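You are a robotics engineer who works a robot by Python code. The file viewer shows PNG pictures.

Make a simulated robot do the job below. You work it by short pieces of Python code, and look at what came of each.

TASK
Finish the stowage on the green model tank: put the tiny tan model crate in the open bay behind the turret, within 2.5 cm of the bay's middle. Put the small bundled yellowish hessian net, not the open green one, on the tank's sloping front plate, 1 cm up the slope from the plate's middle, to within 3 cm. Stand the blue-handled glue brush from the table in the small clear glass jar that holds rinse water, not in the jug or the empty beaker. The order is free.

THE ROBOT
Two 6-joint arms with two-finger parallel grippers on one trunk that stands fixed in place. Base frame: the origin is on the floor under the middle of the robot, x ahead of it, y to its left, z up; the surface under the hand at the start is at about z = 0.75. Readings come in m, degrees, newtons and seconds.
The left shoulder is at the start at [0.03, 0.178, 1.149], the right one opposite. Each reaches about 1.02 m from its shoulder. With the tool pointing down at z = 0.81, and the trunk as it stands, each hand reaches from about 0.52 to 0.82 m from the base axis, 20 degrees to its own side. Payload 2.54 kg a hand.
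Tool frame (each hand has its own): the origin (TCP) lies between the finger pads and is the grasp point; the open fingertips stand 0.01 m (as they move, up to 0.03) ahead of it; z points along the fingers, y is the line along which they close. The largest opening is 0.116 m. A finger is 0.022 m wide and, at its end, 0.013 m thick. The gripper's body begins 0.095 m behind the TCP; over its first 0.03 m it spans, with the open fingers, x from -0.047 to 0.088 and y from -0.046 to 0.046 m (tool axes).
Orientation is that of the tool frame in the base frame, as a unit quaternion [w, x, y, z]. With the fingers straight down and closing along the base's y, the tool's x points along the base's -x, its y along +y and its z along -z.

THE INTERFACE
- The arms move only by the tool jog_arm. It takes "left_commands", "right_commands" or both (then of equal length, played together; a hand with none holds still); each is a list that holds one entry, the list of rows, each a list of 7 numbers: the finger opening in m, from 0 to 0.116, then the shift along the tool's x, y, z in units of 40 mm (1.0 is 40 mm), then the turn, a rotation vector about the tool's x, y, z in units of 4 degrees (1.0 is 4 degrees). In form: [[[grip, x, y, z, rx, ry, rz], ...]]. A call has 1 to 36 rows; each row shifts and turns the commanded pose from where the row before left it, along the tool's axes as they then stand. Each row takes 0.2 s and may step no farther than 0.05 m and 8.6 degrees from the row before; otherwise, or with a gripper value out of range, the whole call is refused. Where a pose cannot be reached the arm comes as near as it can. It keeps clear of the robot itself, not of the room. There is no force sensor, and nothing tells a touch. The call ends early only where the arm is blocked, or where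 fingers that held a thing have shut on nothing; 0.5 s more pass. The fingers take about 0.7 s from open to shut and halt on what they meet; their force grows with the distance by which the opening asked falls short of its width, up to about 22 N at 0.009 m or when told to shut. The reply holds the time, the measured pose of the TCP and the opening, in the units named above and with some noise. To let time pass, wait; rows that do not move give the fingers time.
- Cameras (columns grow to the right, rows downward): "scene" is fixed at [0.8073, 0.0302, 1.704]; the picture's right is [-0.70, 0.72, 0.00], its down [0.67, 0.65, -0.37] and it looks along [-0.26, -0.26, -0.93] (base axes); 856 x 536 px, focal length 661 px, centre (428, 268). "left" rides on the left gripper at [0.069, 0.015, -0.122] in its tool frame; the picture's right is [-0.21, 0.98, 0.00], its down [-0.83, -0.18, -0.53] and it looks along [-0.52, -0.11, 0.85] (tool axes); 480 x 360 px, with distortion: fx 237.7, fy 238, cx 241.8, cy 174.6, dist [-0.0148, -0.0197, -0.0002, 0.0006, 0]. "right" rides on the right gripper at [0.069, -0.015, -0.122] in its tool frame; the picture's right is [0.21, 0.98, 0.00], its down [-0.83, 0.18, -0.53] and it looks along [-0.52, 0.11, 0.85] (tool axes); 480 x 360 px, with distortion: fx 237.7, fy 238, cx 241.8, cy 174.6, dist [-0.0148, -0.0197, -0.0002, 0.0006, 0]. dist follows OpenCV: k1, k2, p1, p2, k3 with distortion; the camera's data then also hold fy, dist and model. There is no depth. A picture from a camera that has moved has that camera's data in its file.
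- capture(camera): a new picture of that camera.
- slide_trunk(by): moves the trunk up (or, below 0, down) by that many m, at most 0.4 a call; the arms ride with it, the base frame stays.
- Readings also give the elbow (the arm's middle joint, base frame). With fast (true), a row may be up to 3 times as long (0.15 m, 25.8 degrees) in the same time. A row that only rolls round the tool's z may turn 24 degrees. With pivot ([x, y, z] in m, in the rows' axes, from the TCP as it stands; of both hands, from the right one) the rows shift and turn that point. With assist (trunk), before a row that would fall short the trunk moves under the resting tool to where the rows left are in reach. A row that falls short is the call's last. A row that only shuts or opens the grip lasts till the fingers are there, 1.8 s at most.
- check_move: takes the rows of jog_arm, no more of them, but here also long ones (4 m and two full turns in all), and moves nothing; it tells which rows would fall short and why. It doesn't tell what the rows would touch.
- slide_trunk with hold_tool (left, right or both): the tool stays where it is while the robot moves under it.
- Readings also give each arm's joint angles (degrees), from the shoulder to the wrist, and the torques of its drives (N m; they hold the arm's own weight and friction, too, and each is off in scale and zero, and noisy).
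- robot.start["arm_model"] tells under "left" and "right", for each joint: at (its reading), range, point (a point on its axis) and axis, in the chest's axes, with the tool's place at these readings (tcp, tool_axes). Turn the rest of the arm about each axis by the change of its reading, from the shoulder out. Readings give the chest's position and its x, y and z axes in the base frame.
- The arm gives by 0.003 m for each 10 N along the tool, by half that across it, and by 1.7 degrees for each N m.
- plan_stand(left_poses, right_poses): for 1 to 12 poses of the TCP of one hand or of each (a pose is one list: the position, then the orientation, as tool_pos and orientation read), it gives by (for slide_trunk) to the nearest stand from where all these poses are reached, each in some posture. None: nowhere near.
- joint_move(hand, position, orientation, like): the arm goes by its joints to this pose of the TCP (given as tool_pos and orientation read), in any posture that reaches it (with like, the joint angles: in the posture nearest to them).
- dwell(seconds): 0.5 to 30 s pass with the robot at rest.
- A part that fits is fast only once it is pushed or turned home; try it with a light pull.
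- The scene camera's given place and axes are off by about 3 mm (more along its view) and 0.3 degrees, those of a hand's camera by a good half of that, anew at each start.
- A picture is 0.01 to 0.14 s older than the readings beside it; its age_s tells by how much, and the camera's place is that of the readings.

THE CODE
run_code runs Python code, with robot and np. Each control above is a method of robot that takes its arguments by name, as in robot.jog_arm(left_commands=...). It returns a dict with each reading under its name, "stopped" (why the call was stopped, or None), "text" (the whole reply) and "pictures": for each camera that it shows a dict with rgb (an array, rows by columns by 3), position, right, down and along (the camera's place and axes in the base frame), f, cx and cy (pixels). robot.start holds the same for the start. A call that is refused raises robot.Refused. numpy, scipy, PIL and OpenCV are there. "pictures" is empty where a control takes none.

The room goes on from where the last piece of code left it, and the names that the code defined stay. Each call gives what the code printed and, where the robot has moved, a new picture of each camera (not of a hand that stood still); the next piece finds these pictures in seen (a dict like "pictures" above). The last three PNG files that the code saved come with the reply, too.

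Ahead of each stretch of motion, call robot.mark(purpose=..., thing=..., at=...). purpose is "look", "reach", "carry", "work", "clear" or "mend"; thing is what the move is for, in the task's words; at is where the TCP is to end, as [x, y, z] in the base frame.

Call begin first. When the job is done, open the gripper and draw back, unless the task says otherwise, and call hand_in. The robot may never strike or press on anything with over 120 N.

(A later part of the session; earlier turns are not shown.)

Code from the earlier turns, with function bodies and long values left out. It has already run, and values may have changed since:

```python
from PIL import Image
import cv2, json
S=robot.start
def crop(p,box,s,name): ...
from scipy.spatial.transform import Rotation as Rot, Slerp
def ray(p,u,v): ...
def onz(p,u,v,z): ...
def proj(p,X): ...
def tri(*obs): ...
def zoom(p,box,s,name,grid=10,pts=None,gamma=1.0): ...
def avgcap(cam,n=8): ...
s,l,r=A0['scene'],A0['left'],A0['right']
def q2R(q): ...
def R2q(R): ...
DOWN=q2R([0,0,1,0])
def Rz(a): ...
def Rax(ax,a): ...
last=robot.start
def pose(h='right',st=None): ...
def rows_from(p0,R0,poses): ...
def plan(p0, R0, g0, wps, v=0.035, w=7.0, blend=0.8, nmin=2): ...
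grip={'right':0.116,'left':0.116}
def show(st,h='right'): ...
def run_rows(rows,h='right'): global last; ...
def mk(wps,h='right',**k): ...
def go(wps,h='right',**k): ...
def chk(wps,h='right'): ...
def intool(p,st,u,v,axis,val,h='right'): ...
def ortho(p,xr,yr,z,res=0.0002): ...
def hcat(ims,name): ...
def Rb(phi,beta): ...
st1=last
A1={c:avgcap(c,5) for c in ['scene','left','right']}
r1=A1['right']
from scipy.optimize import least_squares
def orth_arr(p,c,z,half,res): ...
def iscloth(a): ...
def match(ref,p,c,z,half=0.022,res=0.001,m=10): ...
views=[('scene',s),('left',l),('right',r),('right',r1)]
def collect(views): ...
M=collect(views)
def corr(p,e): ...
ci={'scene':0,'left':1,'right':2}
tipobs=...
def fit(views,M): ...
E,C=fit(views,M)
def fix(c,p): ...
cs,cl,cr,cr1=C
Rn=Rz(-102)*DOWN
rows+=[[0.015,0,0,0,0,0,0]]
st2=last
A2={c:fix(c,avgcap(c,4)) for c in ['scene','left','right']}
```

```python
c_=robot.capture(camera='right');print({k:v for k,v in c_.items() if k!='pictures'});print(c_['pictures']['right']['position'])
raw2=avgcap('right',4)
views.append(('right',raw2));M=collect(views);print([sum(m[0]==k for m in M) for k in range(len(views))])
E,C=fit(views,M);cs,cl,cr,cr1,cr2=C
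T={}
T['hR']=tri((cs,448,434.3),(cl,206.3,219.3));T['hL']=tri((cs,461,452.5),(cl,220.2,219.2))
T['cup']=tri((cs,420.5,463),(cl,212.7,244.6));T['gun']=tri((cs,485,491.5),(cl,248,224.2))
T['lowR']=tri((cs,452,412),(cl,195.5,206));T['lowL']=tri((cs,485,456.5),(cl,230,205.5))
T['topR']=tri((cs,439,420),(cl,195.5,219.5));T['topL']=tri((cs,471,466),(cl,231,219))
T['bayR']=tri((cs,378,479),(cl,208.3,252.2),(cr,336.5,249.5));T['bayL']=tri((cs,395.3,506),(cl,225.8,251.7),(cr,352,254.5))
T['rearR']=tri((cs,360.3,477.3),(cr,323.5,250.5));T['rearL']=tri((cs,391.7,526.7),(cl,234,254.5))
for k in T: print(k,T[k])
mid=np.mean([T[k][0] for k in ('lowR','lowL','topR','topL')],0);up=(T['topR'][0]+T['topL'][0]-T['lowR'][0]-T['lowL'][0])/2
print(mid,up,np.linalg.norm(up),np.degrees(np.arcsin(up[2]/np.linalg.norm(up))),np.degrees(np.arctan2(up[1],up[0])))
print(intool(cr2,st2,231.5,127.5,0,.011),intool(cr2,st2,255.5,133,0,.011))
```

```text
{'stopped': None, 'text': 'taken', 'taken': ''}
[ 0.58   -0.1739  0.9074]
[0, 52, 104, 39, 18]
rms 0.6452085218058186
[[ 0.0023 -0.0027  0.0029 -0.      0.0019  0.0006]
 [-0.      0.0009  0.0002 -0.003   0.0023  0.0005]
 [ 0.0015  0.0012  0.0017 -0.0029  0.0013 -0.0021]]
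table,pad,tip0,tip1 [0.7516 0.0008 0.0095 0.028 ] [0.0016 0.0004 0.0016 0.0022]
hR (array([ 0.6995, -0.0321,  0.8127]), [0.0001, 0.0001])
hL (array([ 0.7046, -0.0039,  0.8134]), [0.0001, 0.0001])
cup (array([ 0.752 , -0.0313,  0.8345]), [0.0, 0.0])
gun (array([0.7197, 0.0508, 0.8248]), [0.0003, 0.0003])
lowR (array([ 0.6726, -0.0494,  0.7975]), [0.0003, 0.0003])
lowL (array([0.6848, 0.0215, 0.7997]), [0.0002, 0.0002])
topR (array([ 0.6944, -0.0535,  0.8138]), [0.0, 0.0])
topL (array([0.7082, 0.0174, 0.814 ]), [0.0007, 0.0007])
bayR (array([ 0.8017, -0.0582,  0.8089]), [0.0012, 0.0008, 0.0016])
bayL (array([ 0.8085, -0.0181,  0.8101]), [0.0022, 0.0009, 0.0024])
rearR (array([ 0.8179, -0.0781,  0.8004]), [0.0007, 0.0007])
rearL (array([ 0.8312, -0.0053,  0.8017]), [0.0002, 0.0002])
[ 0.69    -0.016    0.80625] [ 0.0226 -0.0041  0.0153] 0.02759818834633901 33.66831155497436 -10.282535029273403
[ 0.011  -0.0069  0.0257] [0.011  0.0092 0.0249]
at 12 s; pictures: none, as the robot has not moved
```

```python
robot.mark(purpose='carry',thing='small bundled yellowish hessian net',at=[0.678,-0.014,0.838])
grip['right']=0.012
go([([.581,-.244,.81],Rn,.012),([.585,-.235,.84],Rn,.012)],v=0.025)
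st3=last
A3={c:fix(c,avgcap(c,4)) for c in ['scene','left','right']}
zoom(A3['right'],(180,90,310,210),8,'a.png')
zoom(A3['left'],(40,140,140,230),9,'b.png')
```

```text
t 13.2 stop None pos [ 0.5856 -0.2364  0.8396] z [-0.001  0.002 -1.   ] x [0.209 0.978 0.001] open 0.0113 
  j [5.8, 52.4, 0.0, 147.6, 0.1, 90.0, 96.3] tq [1.13, -30.79, -2.17, -11.83, 0.12, 0.08, -0.02] chest [0.0046, -0.0003, 1.1468]
at 13 s; pictures: scene, right, a.png, b.png
```

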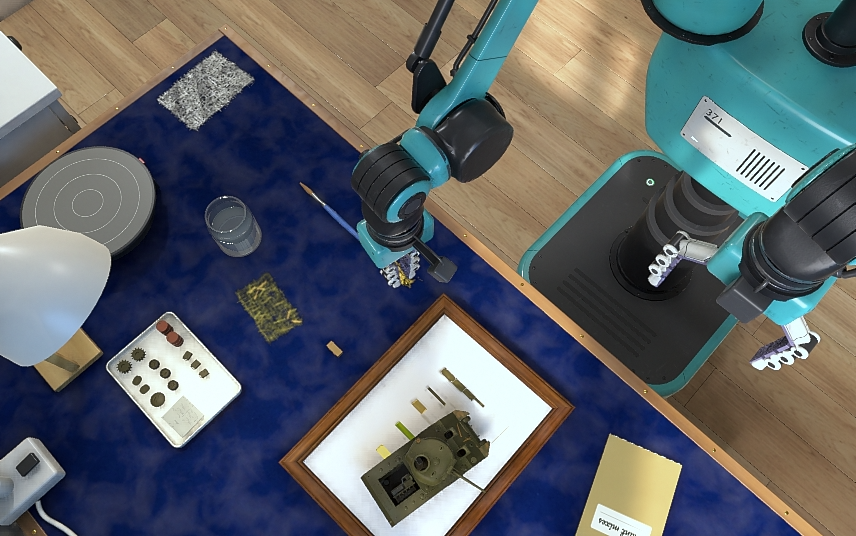

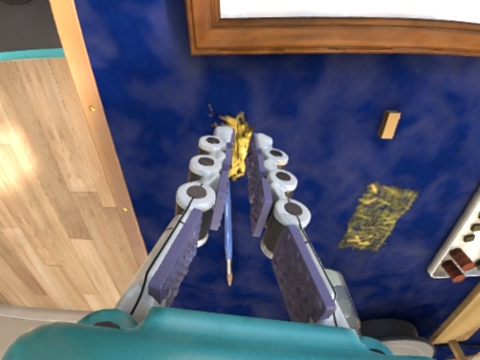

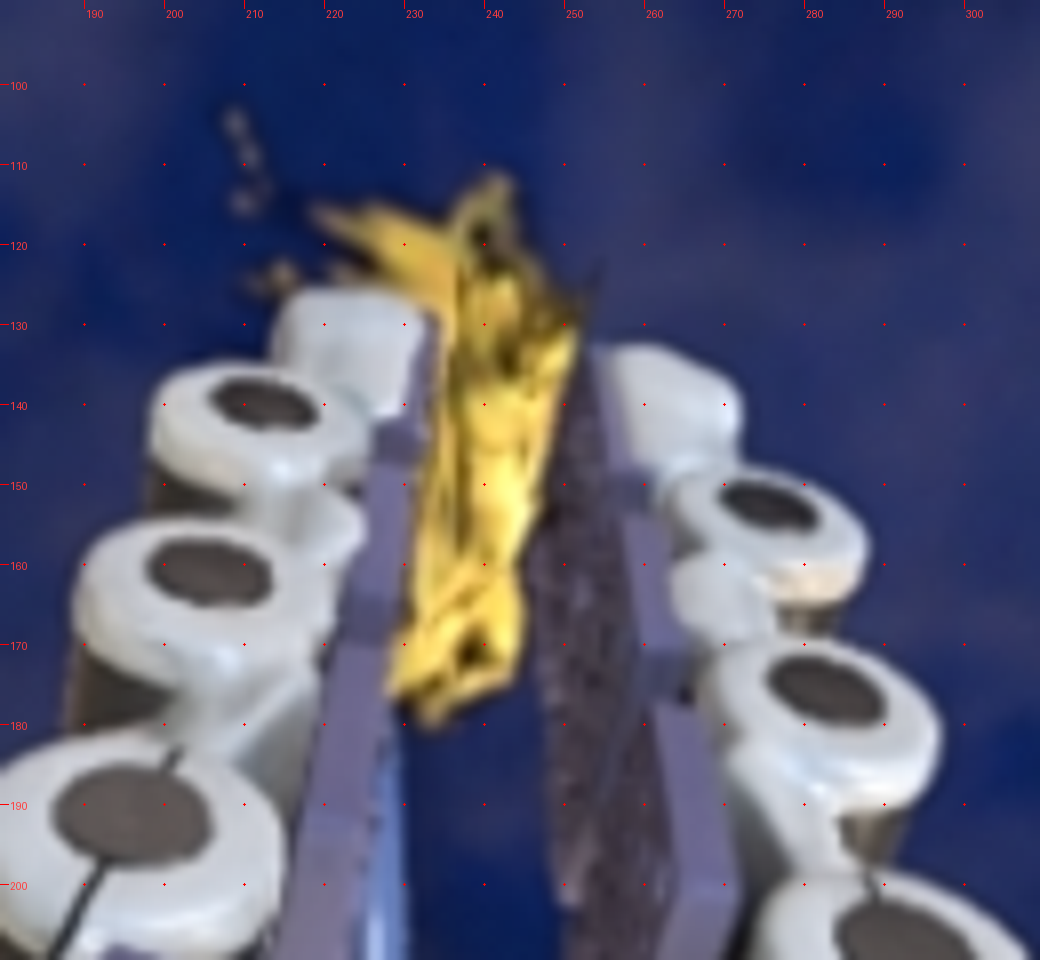

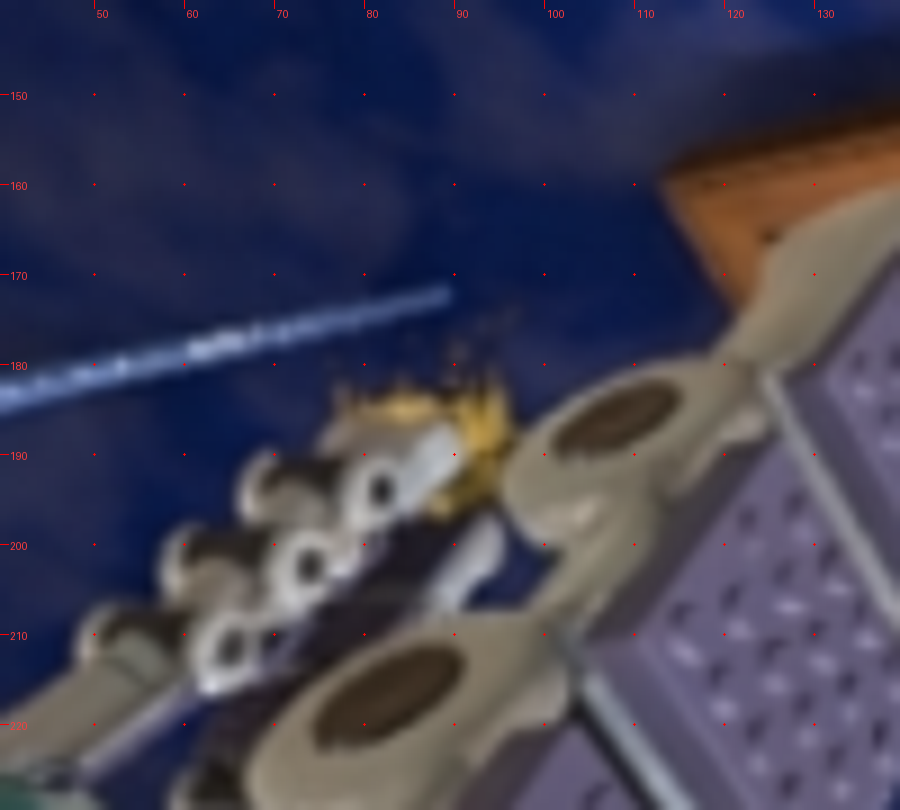

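```python
upv=up/np.linalg.norm(up);lat=np.array([-upv[1],upv[0],0]);lat/=np.linalg.norm(lat);nrm=np.cross(upv,lat)
Rp=Rax(lat,-34)*Rz(-100.3)*DOWN
print(nrm,Rp.apply([0,0,1]))
Q=mid+0.005*upv
hov=Q+nrm*0.072
rr=mk([([.615,-.13,.885],Rax(lat,-18)*Rz(-101)*DOWN,.012),(hov,Rp,.012)],v=0.03,w=6)
n=len(rr)
sp=np.array([1,2,2,2,1.5,.8]+[0]*(n-6));sp=sp/sp.sum()*0.07/0.04
lr=[[0.116,0,float(a),0,0,0,0] for a in sp]
t=robot.check_move(right_commands=[rr],left_commands=[lr])['text'];print(n,t)
if t.startswith('every'):
    robot.mark(purpose='carry',thing='small bundled yellowish hessian net',at=[float(a) for a in Q+nrm*0.035])
    last=robot.jog_arm(right_commands=[rr],left_commands=[lr]);show(last)
    st4=last
    raw4={c:avgcap(c,5) for c in ['scene','left','right']}
    A4={c:fix(c,raw4[c]) for c in raw4}
    zoom(A4['right'],(160,50,380,210),5,'a.png',gamma=.7)
    zoom(A4['left'],(130,180,230,280),9,'b.png',gamma=.7)
    zoom(A4['scene'],(400,380,540,500),8,'c.png',gamma=.7)
```

```text
[-0.54548053  0.09895886  0.83226086] [ 0.55021198 -0.09981722 -0.82903757]
11 every row is in reach
t 16.7 stop None pos [ 0.6529 -0.0074  0.8686] z [ 0.549 -0.1   -0.83 ] x [0.181 0.984 0.001] open 0.0113 
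  j [-21.9, 51.8, 0.0, 153.4, -19.9, 61.7, 127.3] tq [1.51, -29.59, -2.46, -11.48, -0.28, -0.54, -0.07] chest [0.0023, 0.0002, 1.1476]
at 17 s; pictures: scene, right, left, a.png, b.png, c.png
```

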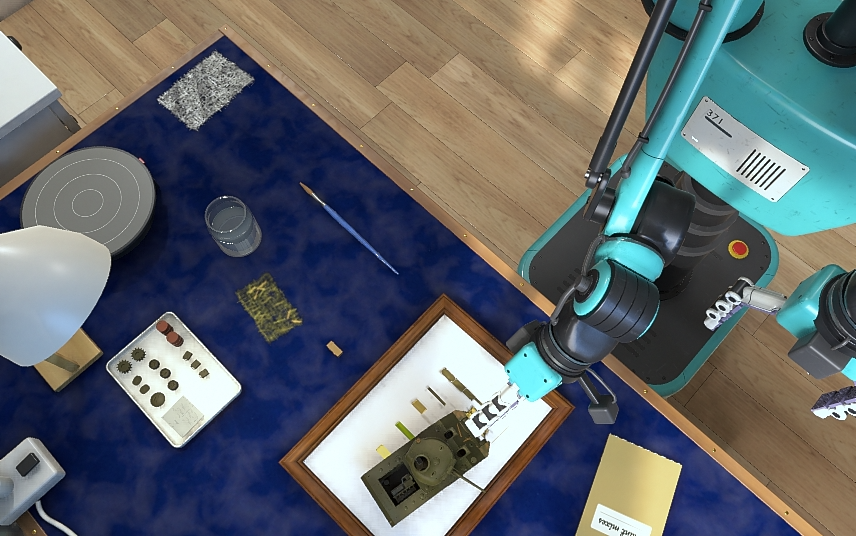

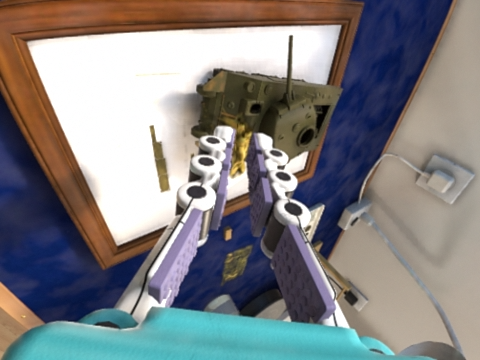

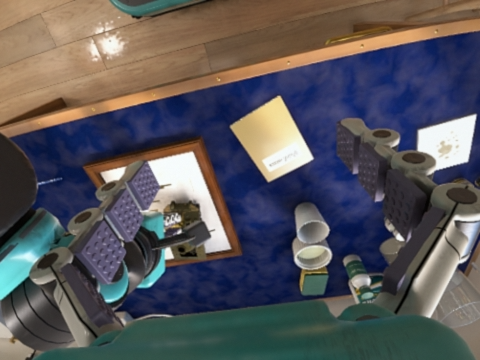

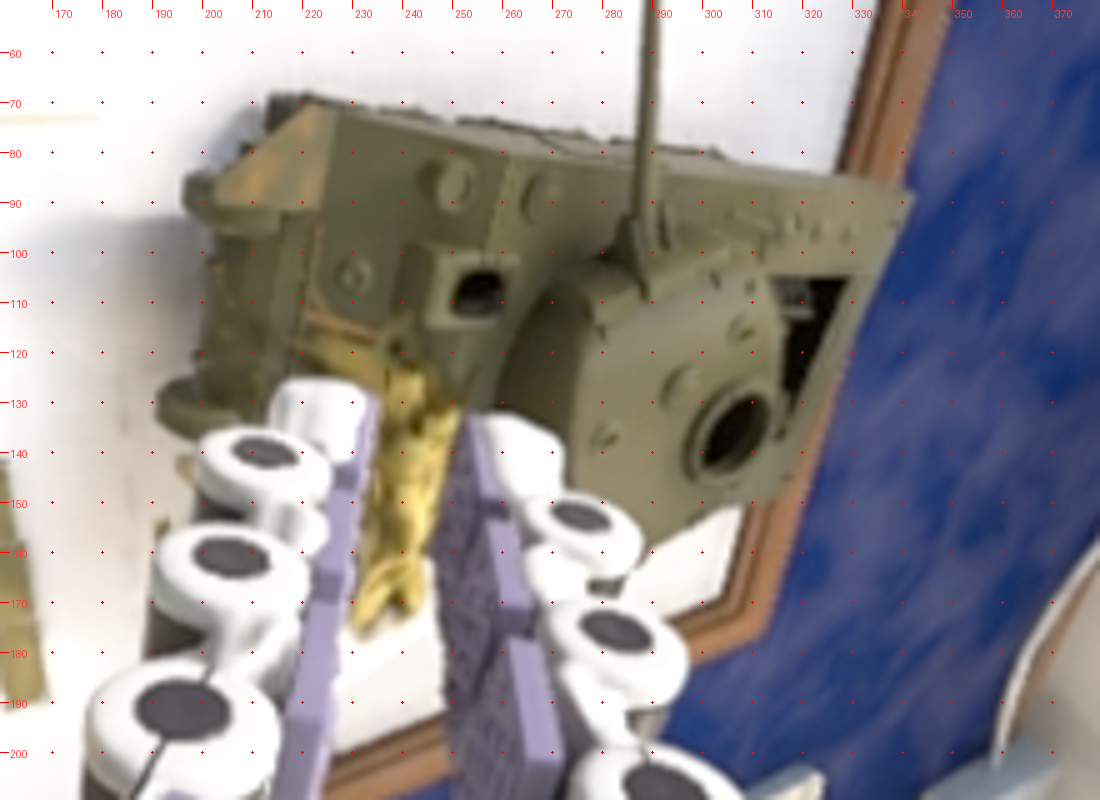

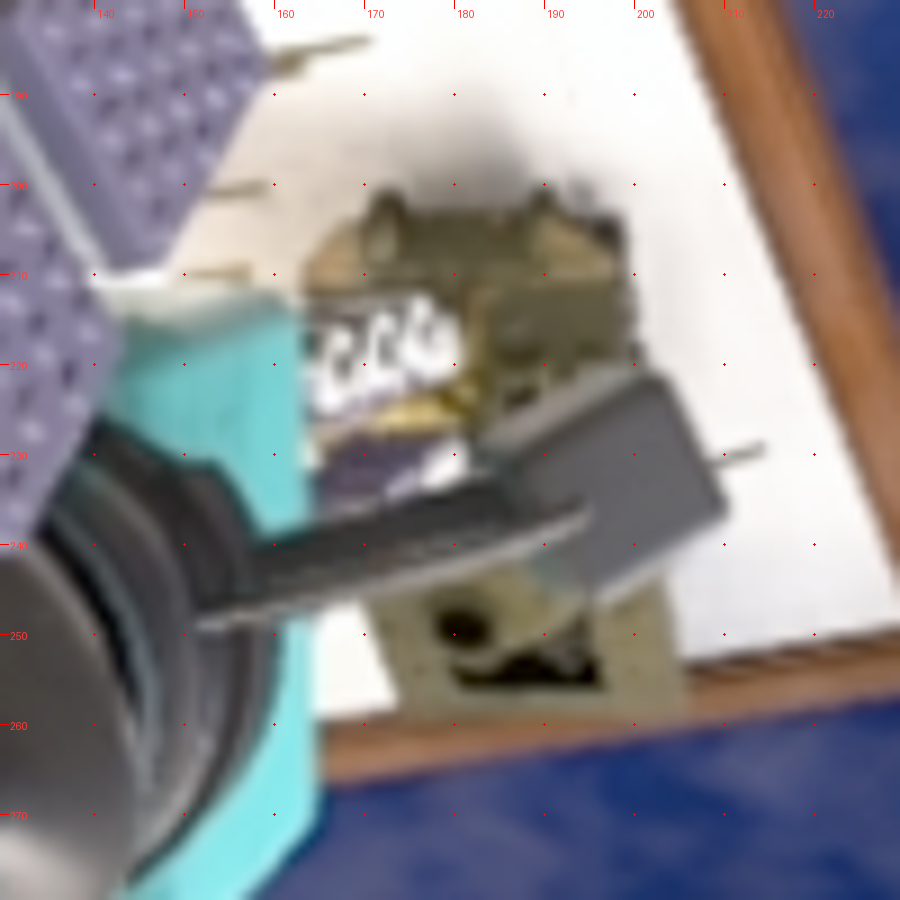

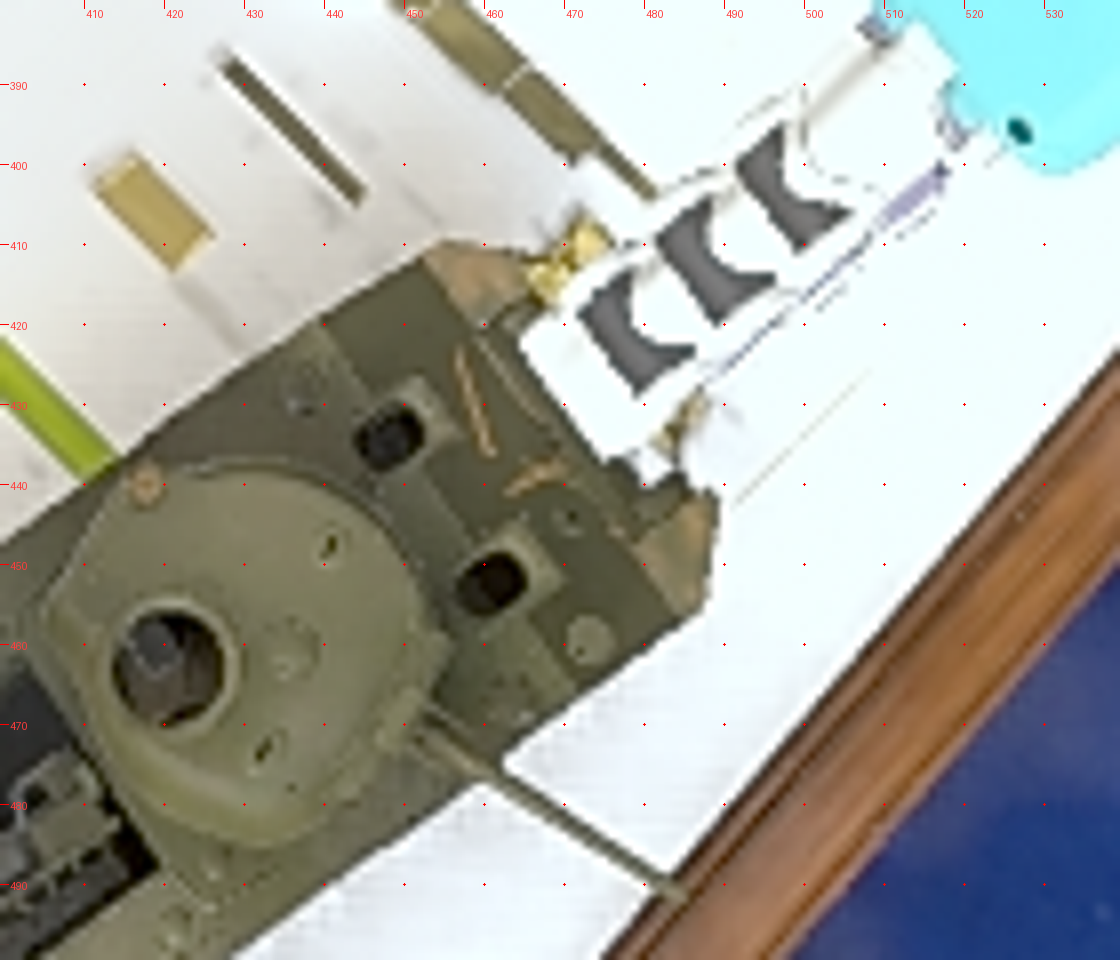

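```python
views+= [('right',raw4['right']),('left',raw4['left'])];M=collect(views);print([sum(m[0]==k for m in M) for k in range(len(views))])
E,C=fit(views,M);cs,cl,cr,cr1,cr2,cr4,cl4=C
T={}
T['hL']=tri((cs,461,452.5),(cl,220.2,219.2),(cr4,255.3,108.3))
T['cup']=tri((cs,420.5,463),(cl,212.7,244.6),(cr4,307,136.3));T['gun']=tri((cs,485,491.5),(cl,248,224.2),(cr4,290.5,35.5))
T['lowR']=tri((cs,452,412),(cl,195.5,206));T['lowL']=tri((cs,485,456.5),(cl,230,205.5),(cr4,226.5,71.5))
T['topR']=tri((cs,439,420),(cl,195.5,219.5));T['topL']=tri((cs,471,466),(cl,231,219),(cr4,261.5,80))
T['hoodFL']=tri((cs,469.7,451.3),(cr4,246,100.3));T['hoodFR']=tri((cs,464.8,444.3),(cr4,244.3,114))
T['mg']=tri((cs,470.8,444.3),(cr4,230.5,105))
T['hook']=tri((cs,440.8,447.6),(cr4,280.8,136.8))
T['bayL']=tri((cs,395.3,506),(cl,225.8,251.7),(cr4,329.5,105))
T['rearL']=tri((cs,391.7,526.7),(cl,234,254.5),(cr4,342.5,88))
B=np.stack([upv,lat,nrm])
for k in T: print(k,T[k],'plate coords',(B@(T[k][0]-mid)*1000).round(1))
# turret front on the centre plane
def onplane(p,u,v,P,n):
    o,d=ray(p,u,v);return o+d*((P-o)@n)/(d@n)
for uv in [(258.7,127),(259.5,121),(274,132),(273.5,140),(273,145)]:
    X=onplane(cr4,*uv,mid,lat);print(uv,X.round(4),(B@(X-mid)*1000).round(1),proj(cs,X).round(1))
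for uv,z in [((448,444),.815),((446.5,444.5),.829)]:
    X=onz(cs,*uv,z);print(X.round(4),(B@(X-mid)*1000).round(1),proj(cr4,X).round(1))
print('fingers')
for uv in [(234.5,128),(252.5,132.3),(262,133),(271.5,140),(287.5,158),(297.5,184)]: print(intool(cr4,st4,*uv,0,.011))
t,R=pose();cs4=fix('scene',raw4['scene'])
print('TCP',(B@(t-mid)*1000).round(1))
zoom(cr4,(205,60,305,150),11,'a.png',gamma=.7,pts=[mid,mid+.01*upv]+[T[k][0] for k in T])
```

```text
[0, 52, 104, 39, 18, 22, 17]
rms 0.6758766066015525
[[ 0.0023 -0.0017  0.0048  0.0001  0.002  -0.0001]
 [-0.0008 -0.0002  0.0016 -0.0028  0.0012 -0.0007]
 [ 0.0015 -0.      0.0037 -0.0026  0.0018 -0.0028]]
table,pad,tip0,tip1 [0.7492 0.0008 0.0117 0.0304] [0.0011 0.0004 0.0013 0.0016]
hL (array([ 0.7044, -0.0039,  0.8112]), [0.0001, 0.0002, 0.0002]) plate coords [12.7 14.5 -2.5]
cup (array([ 0.7518, -0.0311,  0.8325]), [0.0, 0.0002, 0.0002]) plate coords [ 67.4  -3.8 -13.4]
gun (array([0.7195, 0.0508, 0.8224]), [0.0, 0.0004, 0.0004]) plate coords [23.2 71.   4. ]
lowR (array([ 0.6724, -0.0493,  0.7952]), [0.0003, 0.0003]) plate coords [-15.6 -35.9  -2.9]
lowL (array([0.6846, 0.022 , 0.7968]), [0.0001, 0.0008, 0.0009]) plate coords [-15.3  36.4  -1.2]
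topR (array([ 0.6943, -0.0533,  0.8115]), [0.0001, 0.0001]) plate coords [ 12.  -35.9  -1.7]
topL (array([0.708 , 0.0178, 0.8111]), [0.0008, 0.0006, 0.0006]) plate coords [12.4 36.5 -2.4]
hoodFL (array([0.6954, 0.0034, 0.8097]), [0.0002, 0.0002]) plate coords [ 3.5 20.1  1.8]
hoodFR (array([ 0.6935, -0.0072,  0.8114]), [0.0002, 0.0002]) plate coords [4.4 9.3 3.2]
mg (array([ 0.6866, -0.0021,  0.801 ]), [0.0001, 0.0001]) plate coords [-7.8 13.1 -1.1]
hook (array([ 0.7204, -0.0254,  0.8303]), [0.0004, 0.0004]) plate coords [39.6 -3.8  2.5]
bayL (array([ 0.8101, -0.0195,  0.8059]), [0.0004, 0.0003, 0.0007]) plate coords [ 98.7  18.  -66.1]
rearL (array([ 0.8308, -0.0052,  0.8007]), [0.0002, 0.0009, 0.0008]) plate coords [110.6  35.8 -80.4]
(258.7, 127) [ 0.706  -0.0189  0.8167] [19.3  0.  -0.3] [[452.  444.5]]
(259.5, 121) [ 0.716  -0.0207  0.8046] [ 21.1   0.  -16. ] [[445.4 450.3]]
(274, 132) [ 0.7144 -0.0204  0.8273] [32.4 -0.   3.8] [[446.9 447.5]]
(273.5, 140) [ 0.7029 -0.0183  0.8404] [29.8  0.  21.2] [[454.6 440.8]]
(273, 145) [ 0.6963 -0.0171  0.8476] [28.3 -0.  30.9] [[459.1 436.9]]
[ 0.7088 -0.0232  0.815 ] [21.4 -3.7 -3.7] [[259.7 130. ]]
[ 0.7121 -0.0233  0.829 ] [31.8 -3.2  6.1] [[272.6 136.5]]
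fingers
[ 0.011  -0.0064  0.0268]
[0.011  0.0056 0.0261]
[0.011  0.0122 0.0284]
[0.011  0.0178 0.02  ]
[ 0.011   0.0249 -0.001 ]
[ 0.011   0.0256 -0.0264]
TCP [ 2.9  1.8 73. ]
at 17 s; pictures: a.png
```

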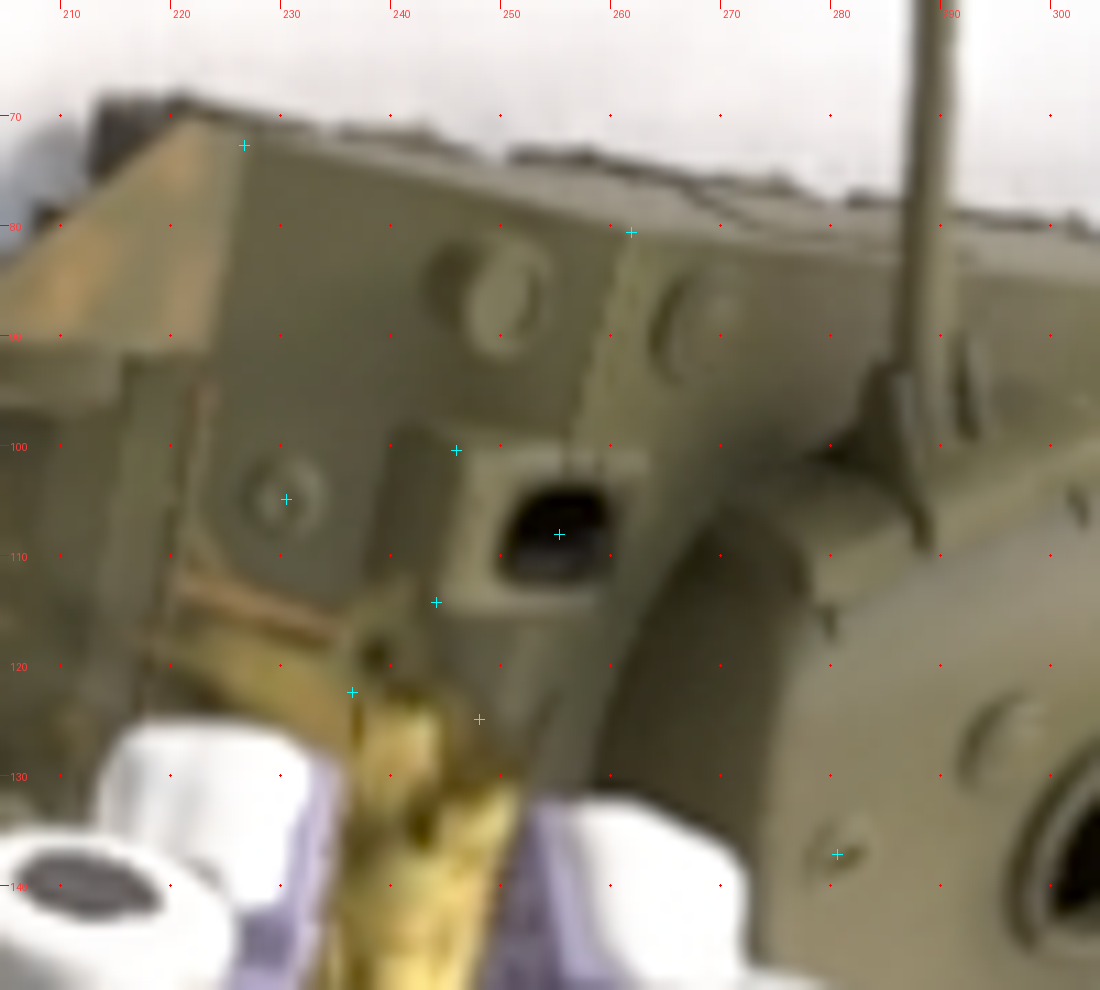

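```python
mid2=mid-0.0015*upv-0.002*nrm
tgt=mid+0.008*upv+0.0355*nrm
robot.mark(purpose='carry',thing='small bundled yellowish hessian net',at=[float(a) for a in tgt])
go([(tgt,Rp,.012)],v=0.01)
st5=last;t,R=pose();print('TCP',(B@(t-mid)*1000).round(1))
raw5={c:avgcap(c,4) for c in ['scene','right']}
A5={c:fix(c,raw5[c]) for c in raw5}
zoom(A5['right'],(180,70,330,210),7,'a.png',gamma=.7,pts=[mid2,mid2+.01*upv]+[T[k][0] for k in T])
zoom(A5['scene'],(400,380,540,500),8,'c.png',gamma=.7,pts=[T[k][0] for k in T])
```

```text
t 18.2 stop None pos [ 0.6787 -0.0138  0.8396] z [ 0.549 -0.1   -0.83 ] x [0.181 0.984 0.001] open 0.0113 
  j [-20.3, 57.5, 0.0, 153.3, -19.0, 61.2, 125.5] tq [1.8, -31.17, -2.1, -11.44, -0.29, -0.58, -0.04] chest [0.0025, 0.0002, 1.1476]
TCP [ 8.9  0.1 34.1]
at 18 s; pictures: scene, right, a.png, c.png
```

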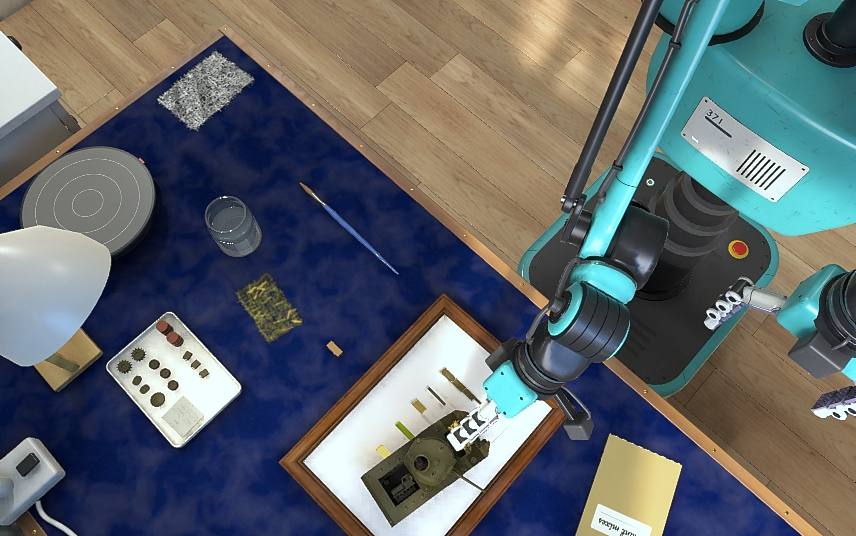

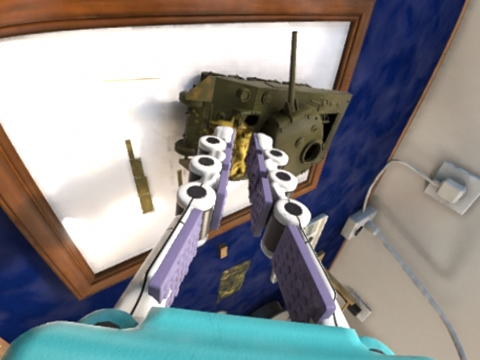

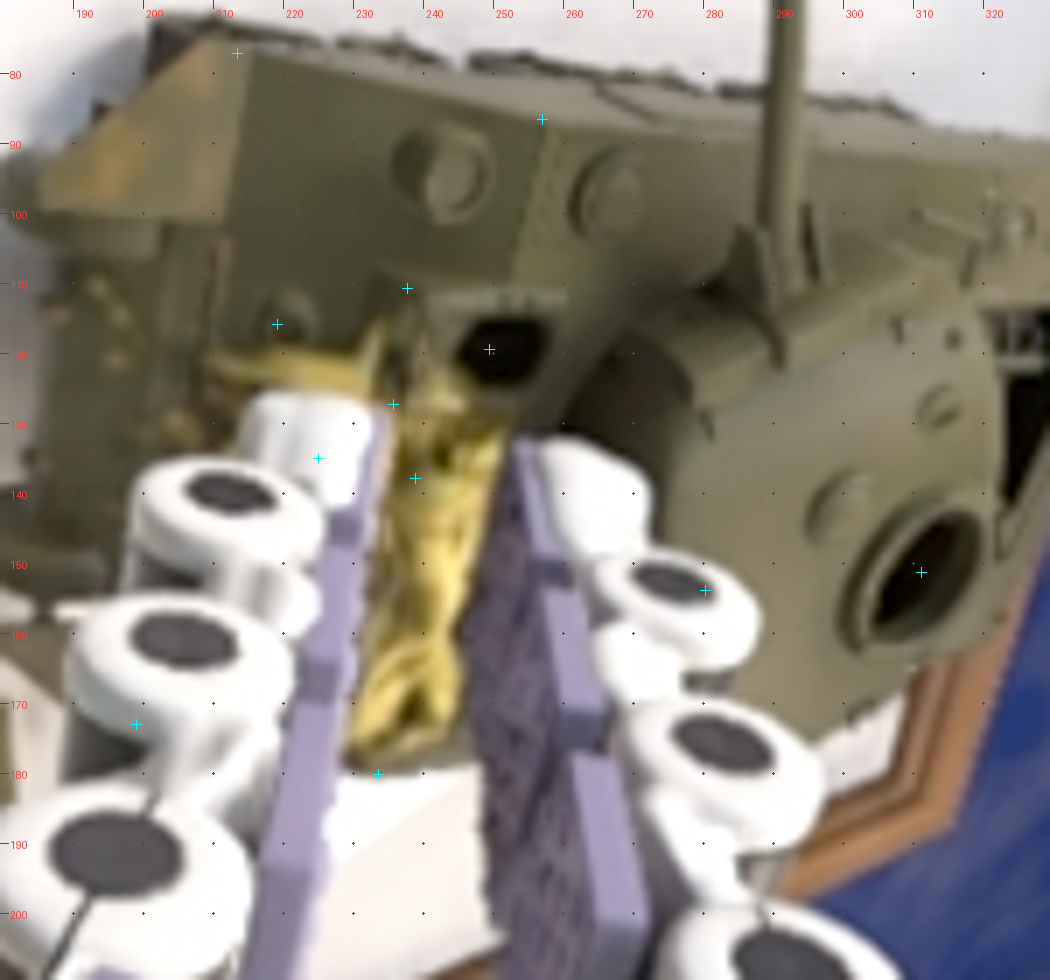

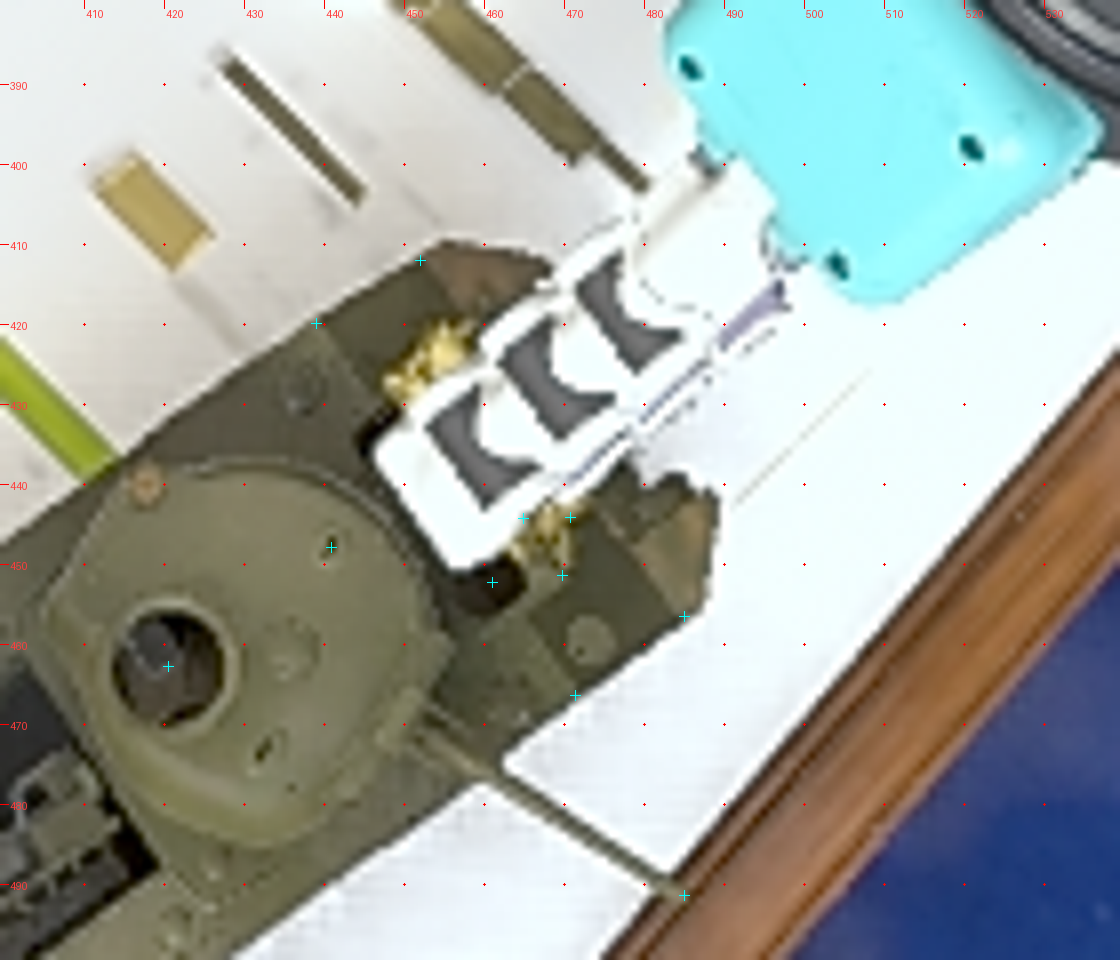

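```python
robot.mark(purpose='clear',thing='small bundled yellowish hessian net',at=[float(a) for a in tgt+0.04*nrm])
rows=[[g,0,dy,0,0,0,0] for g,dy in ((.016,0),(.016,0),(.020,-.01),(.020,-.01),(.024,-.01),(.028,0),(.031,0),(.031,0))]
rows+=[[.031,0,0,-a/40,0,0,0] for a in (3,6,10,11,7,3)]
run_rows(rows)
st6=last;t,R=pose();print('TCP',(B@(t-mid)*1000).round(1))
raw6={c:avgcap(c,4) for c in ['scene','right']}
A6={c:fix(c,raw6[c]) for c in raw6}
zoom(A6['right'],(180,60,330,200),7,'a.png',gamma=.7,pts=[mid2,mid2+.01*upv]+[T[k][0] for k in T])
zoom(A6['scene'],(400,380,540,500),8,'c.png',gamma=.7,pts=[mid2+.01*upv]+[T[k][0] for k in T])
```

```text
t 22.0 stop None pos [ 0.6555 -0.009   0.874 ] z [ 0.552 -0.1   -0.828] x [0.18  0.984 0.001] open 0.0312 
  j [-21.5, 51.2, 0.0, 152.9, -19.7, 61.4, 126.9] tq [0.96, -30.61, -2.35, -11.36, -0.35, -0.58, 0.03] chest [0.0023, 0.0002, 1.1476]
TCP [ 8.3  0.7 75.9]
at 22 s; pictures: scene, right, a.png, c.png
```

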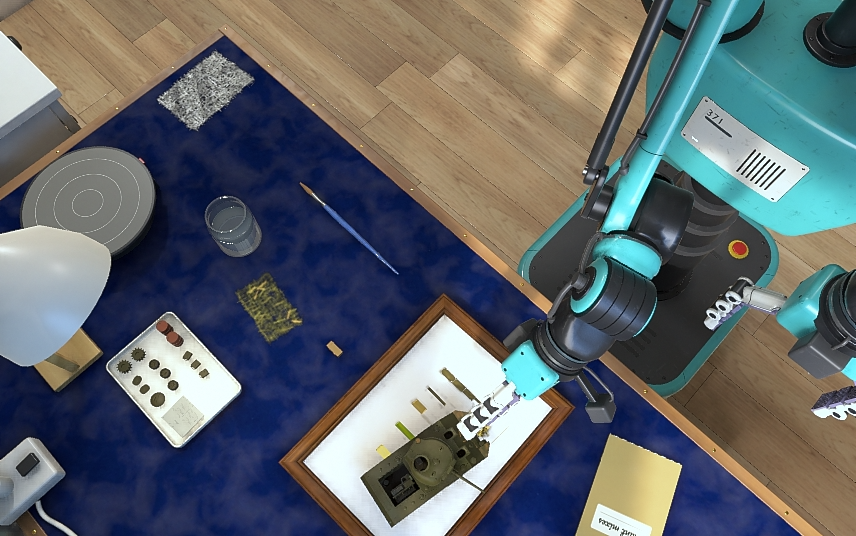

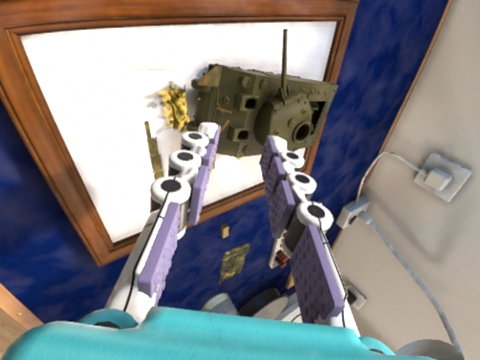

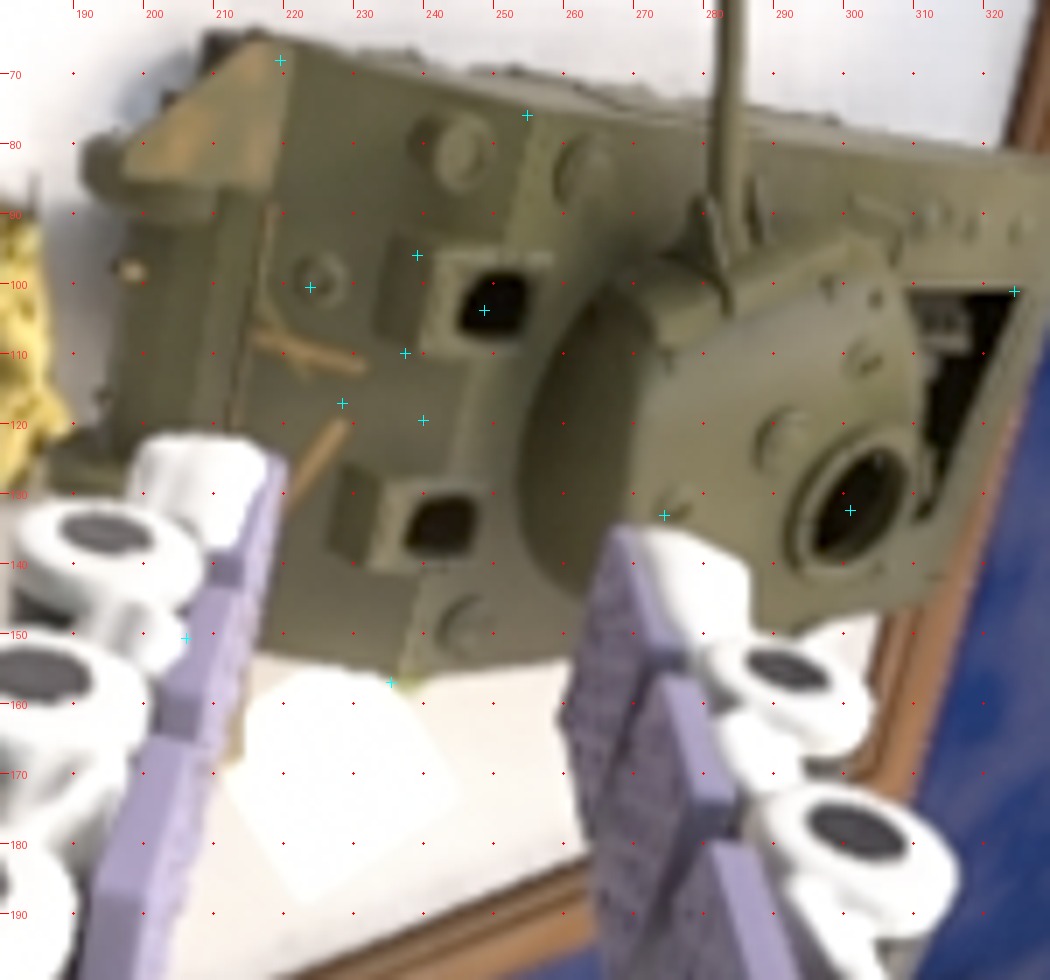

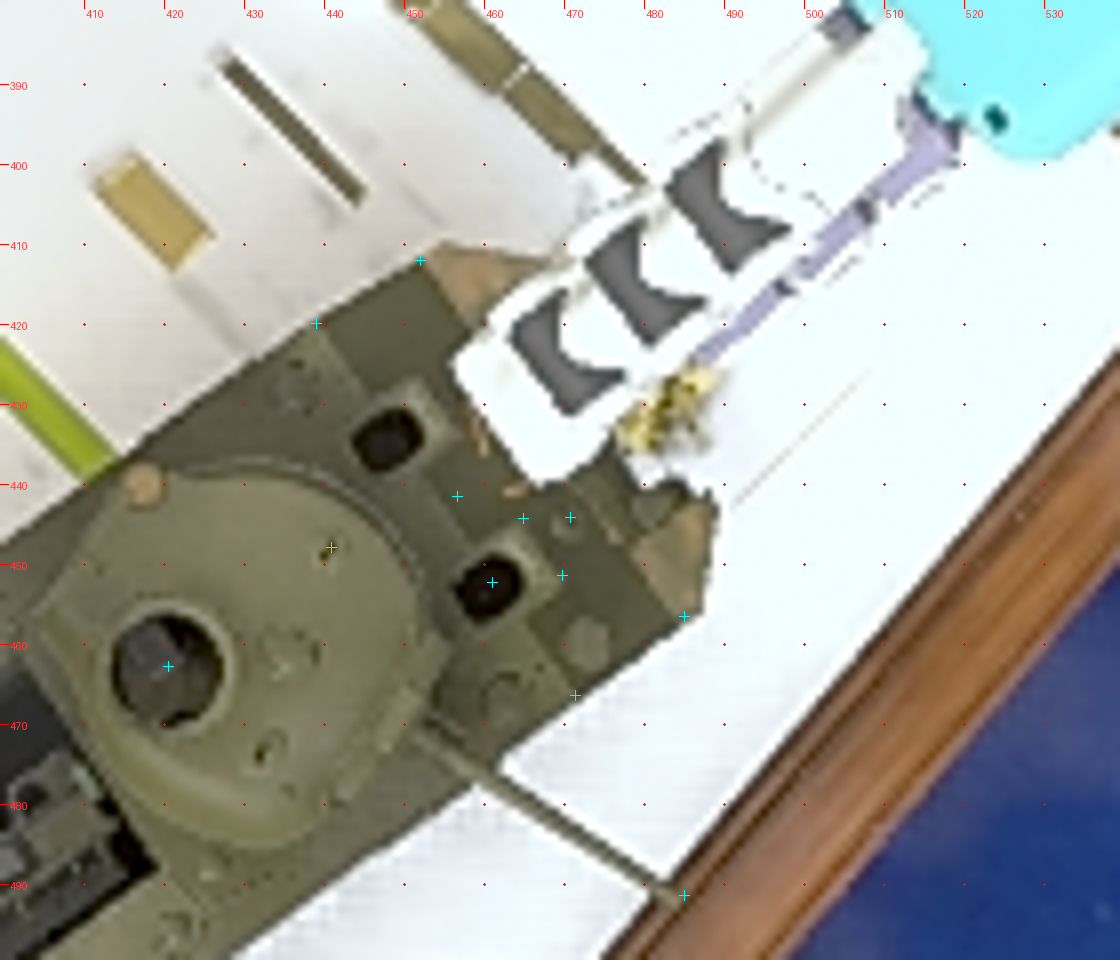

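```python
raw6['left']=avgcap('left',4);A6['left']=fix('left',raw6['left'])
zoom(A6['right'],(135,65,225,150),12,'a.png',gamma=1.0)
zoom(A6['left'],(145,170,215,230),14,'b.png',gamma=1.0)
ims=[]
for p in (A3['right'],A4['right'],A5['right']):
    zoom(p,(185,95,265,190),7,'t.png',gamma=.8);ims.append(Image.open('t.png').copy())
import os;os.remove('t.png')
hcat(ims,'c.png')
```

```text
at 22 s; pictures: a.png, b.png, c.png
```

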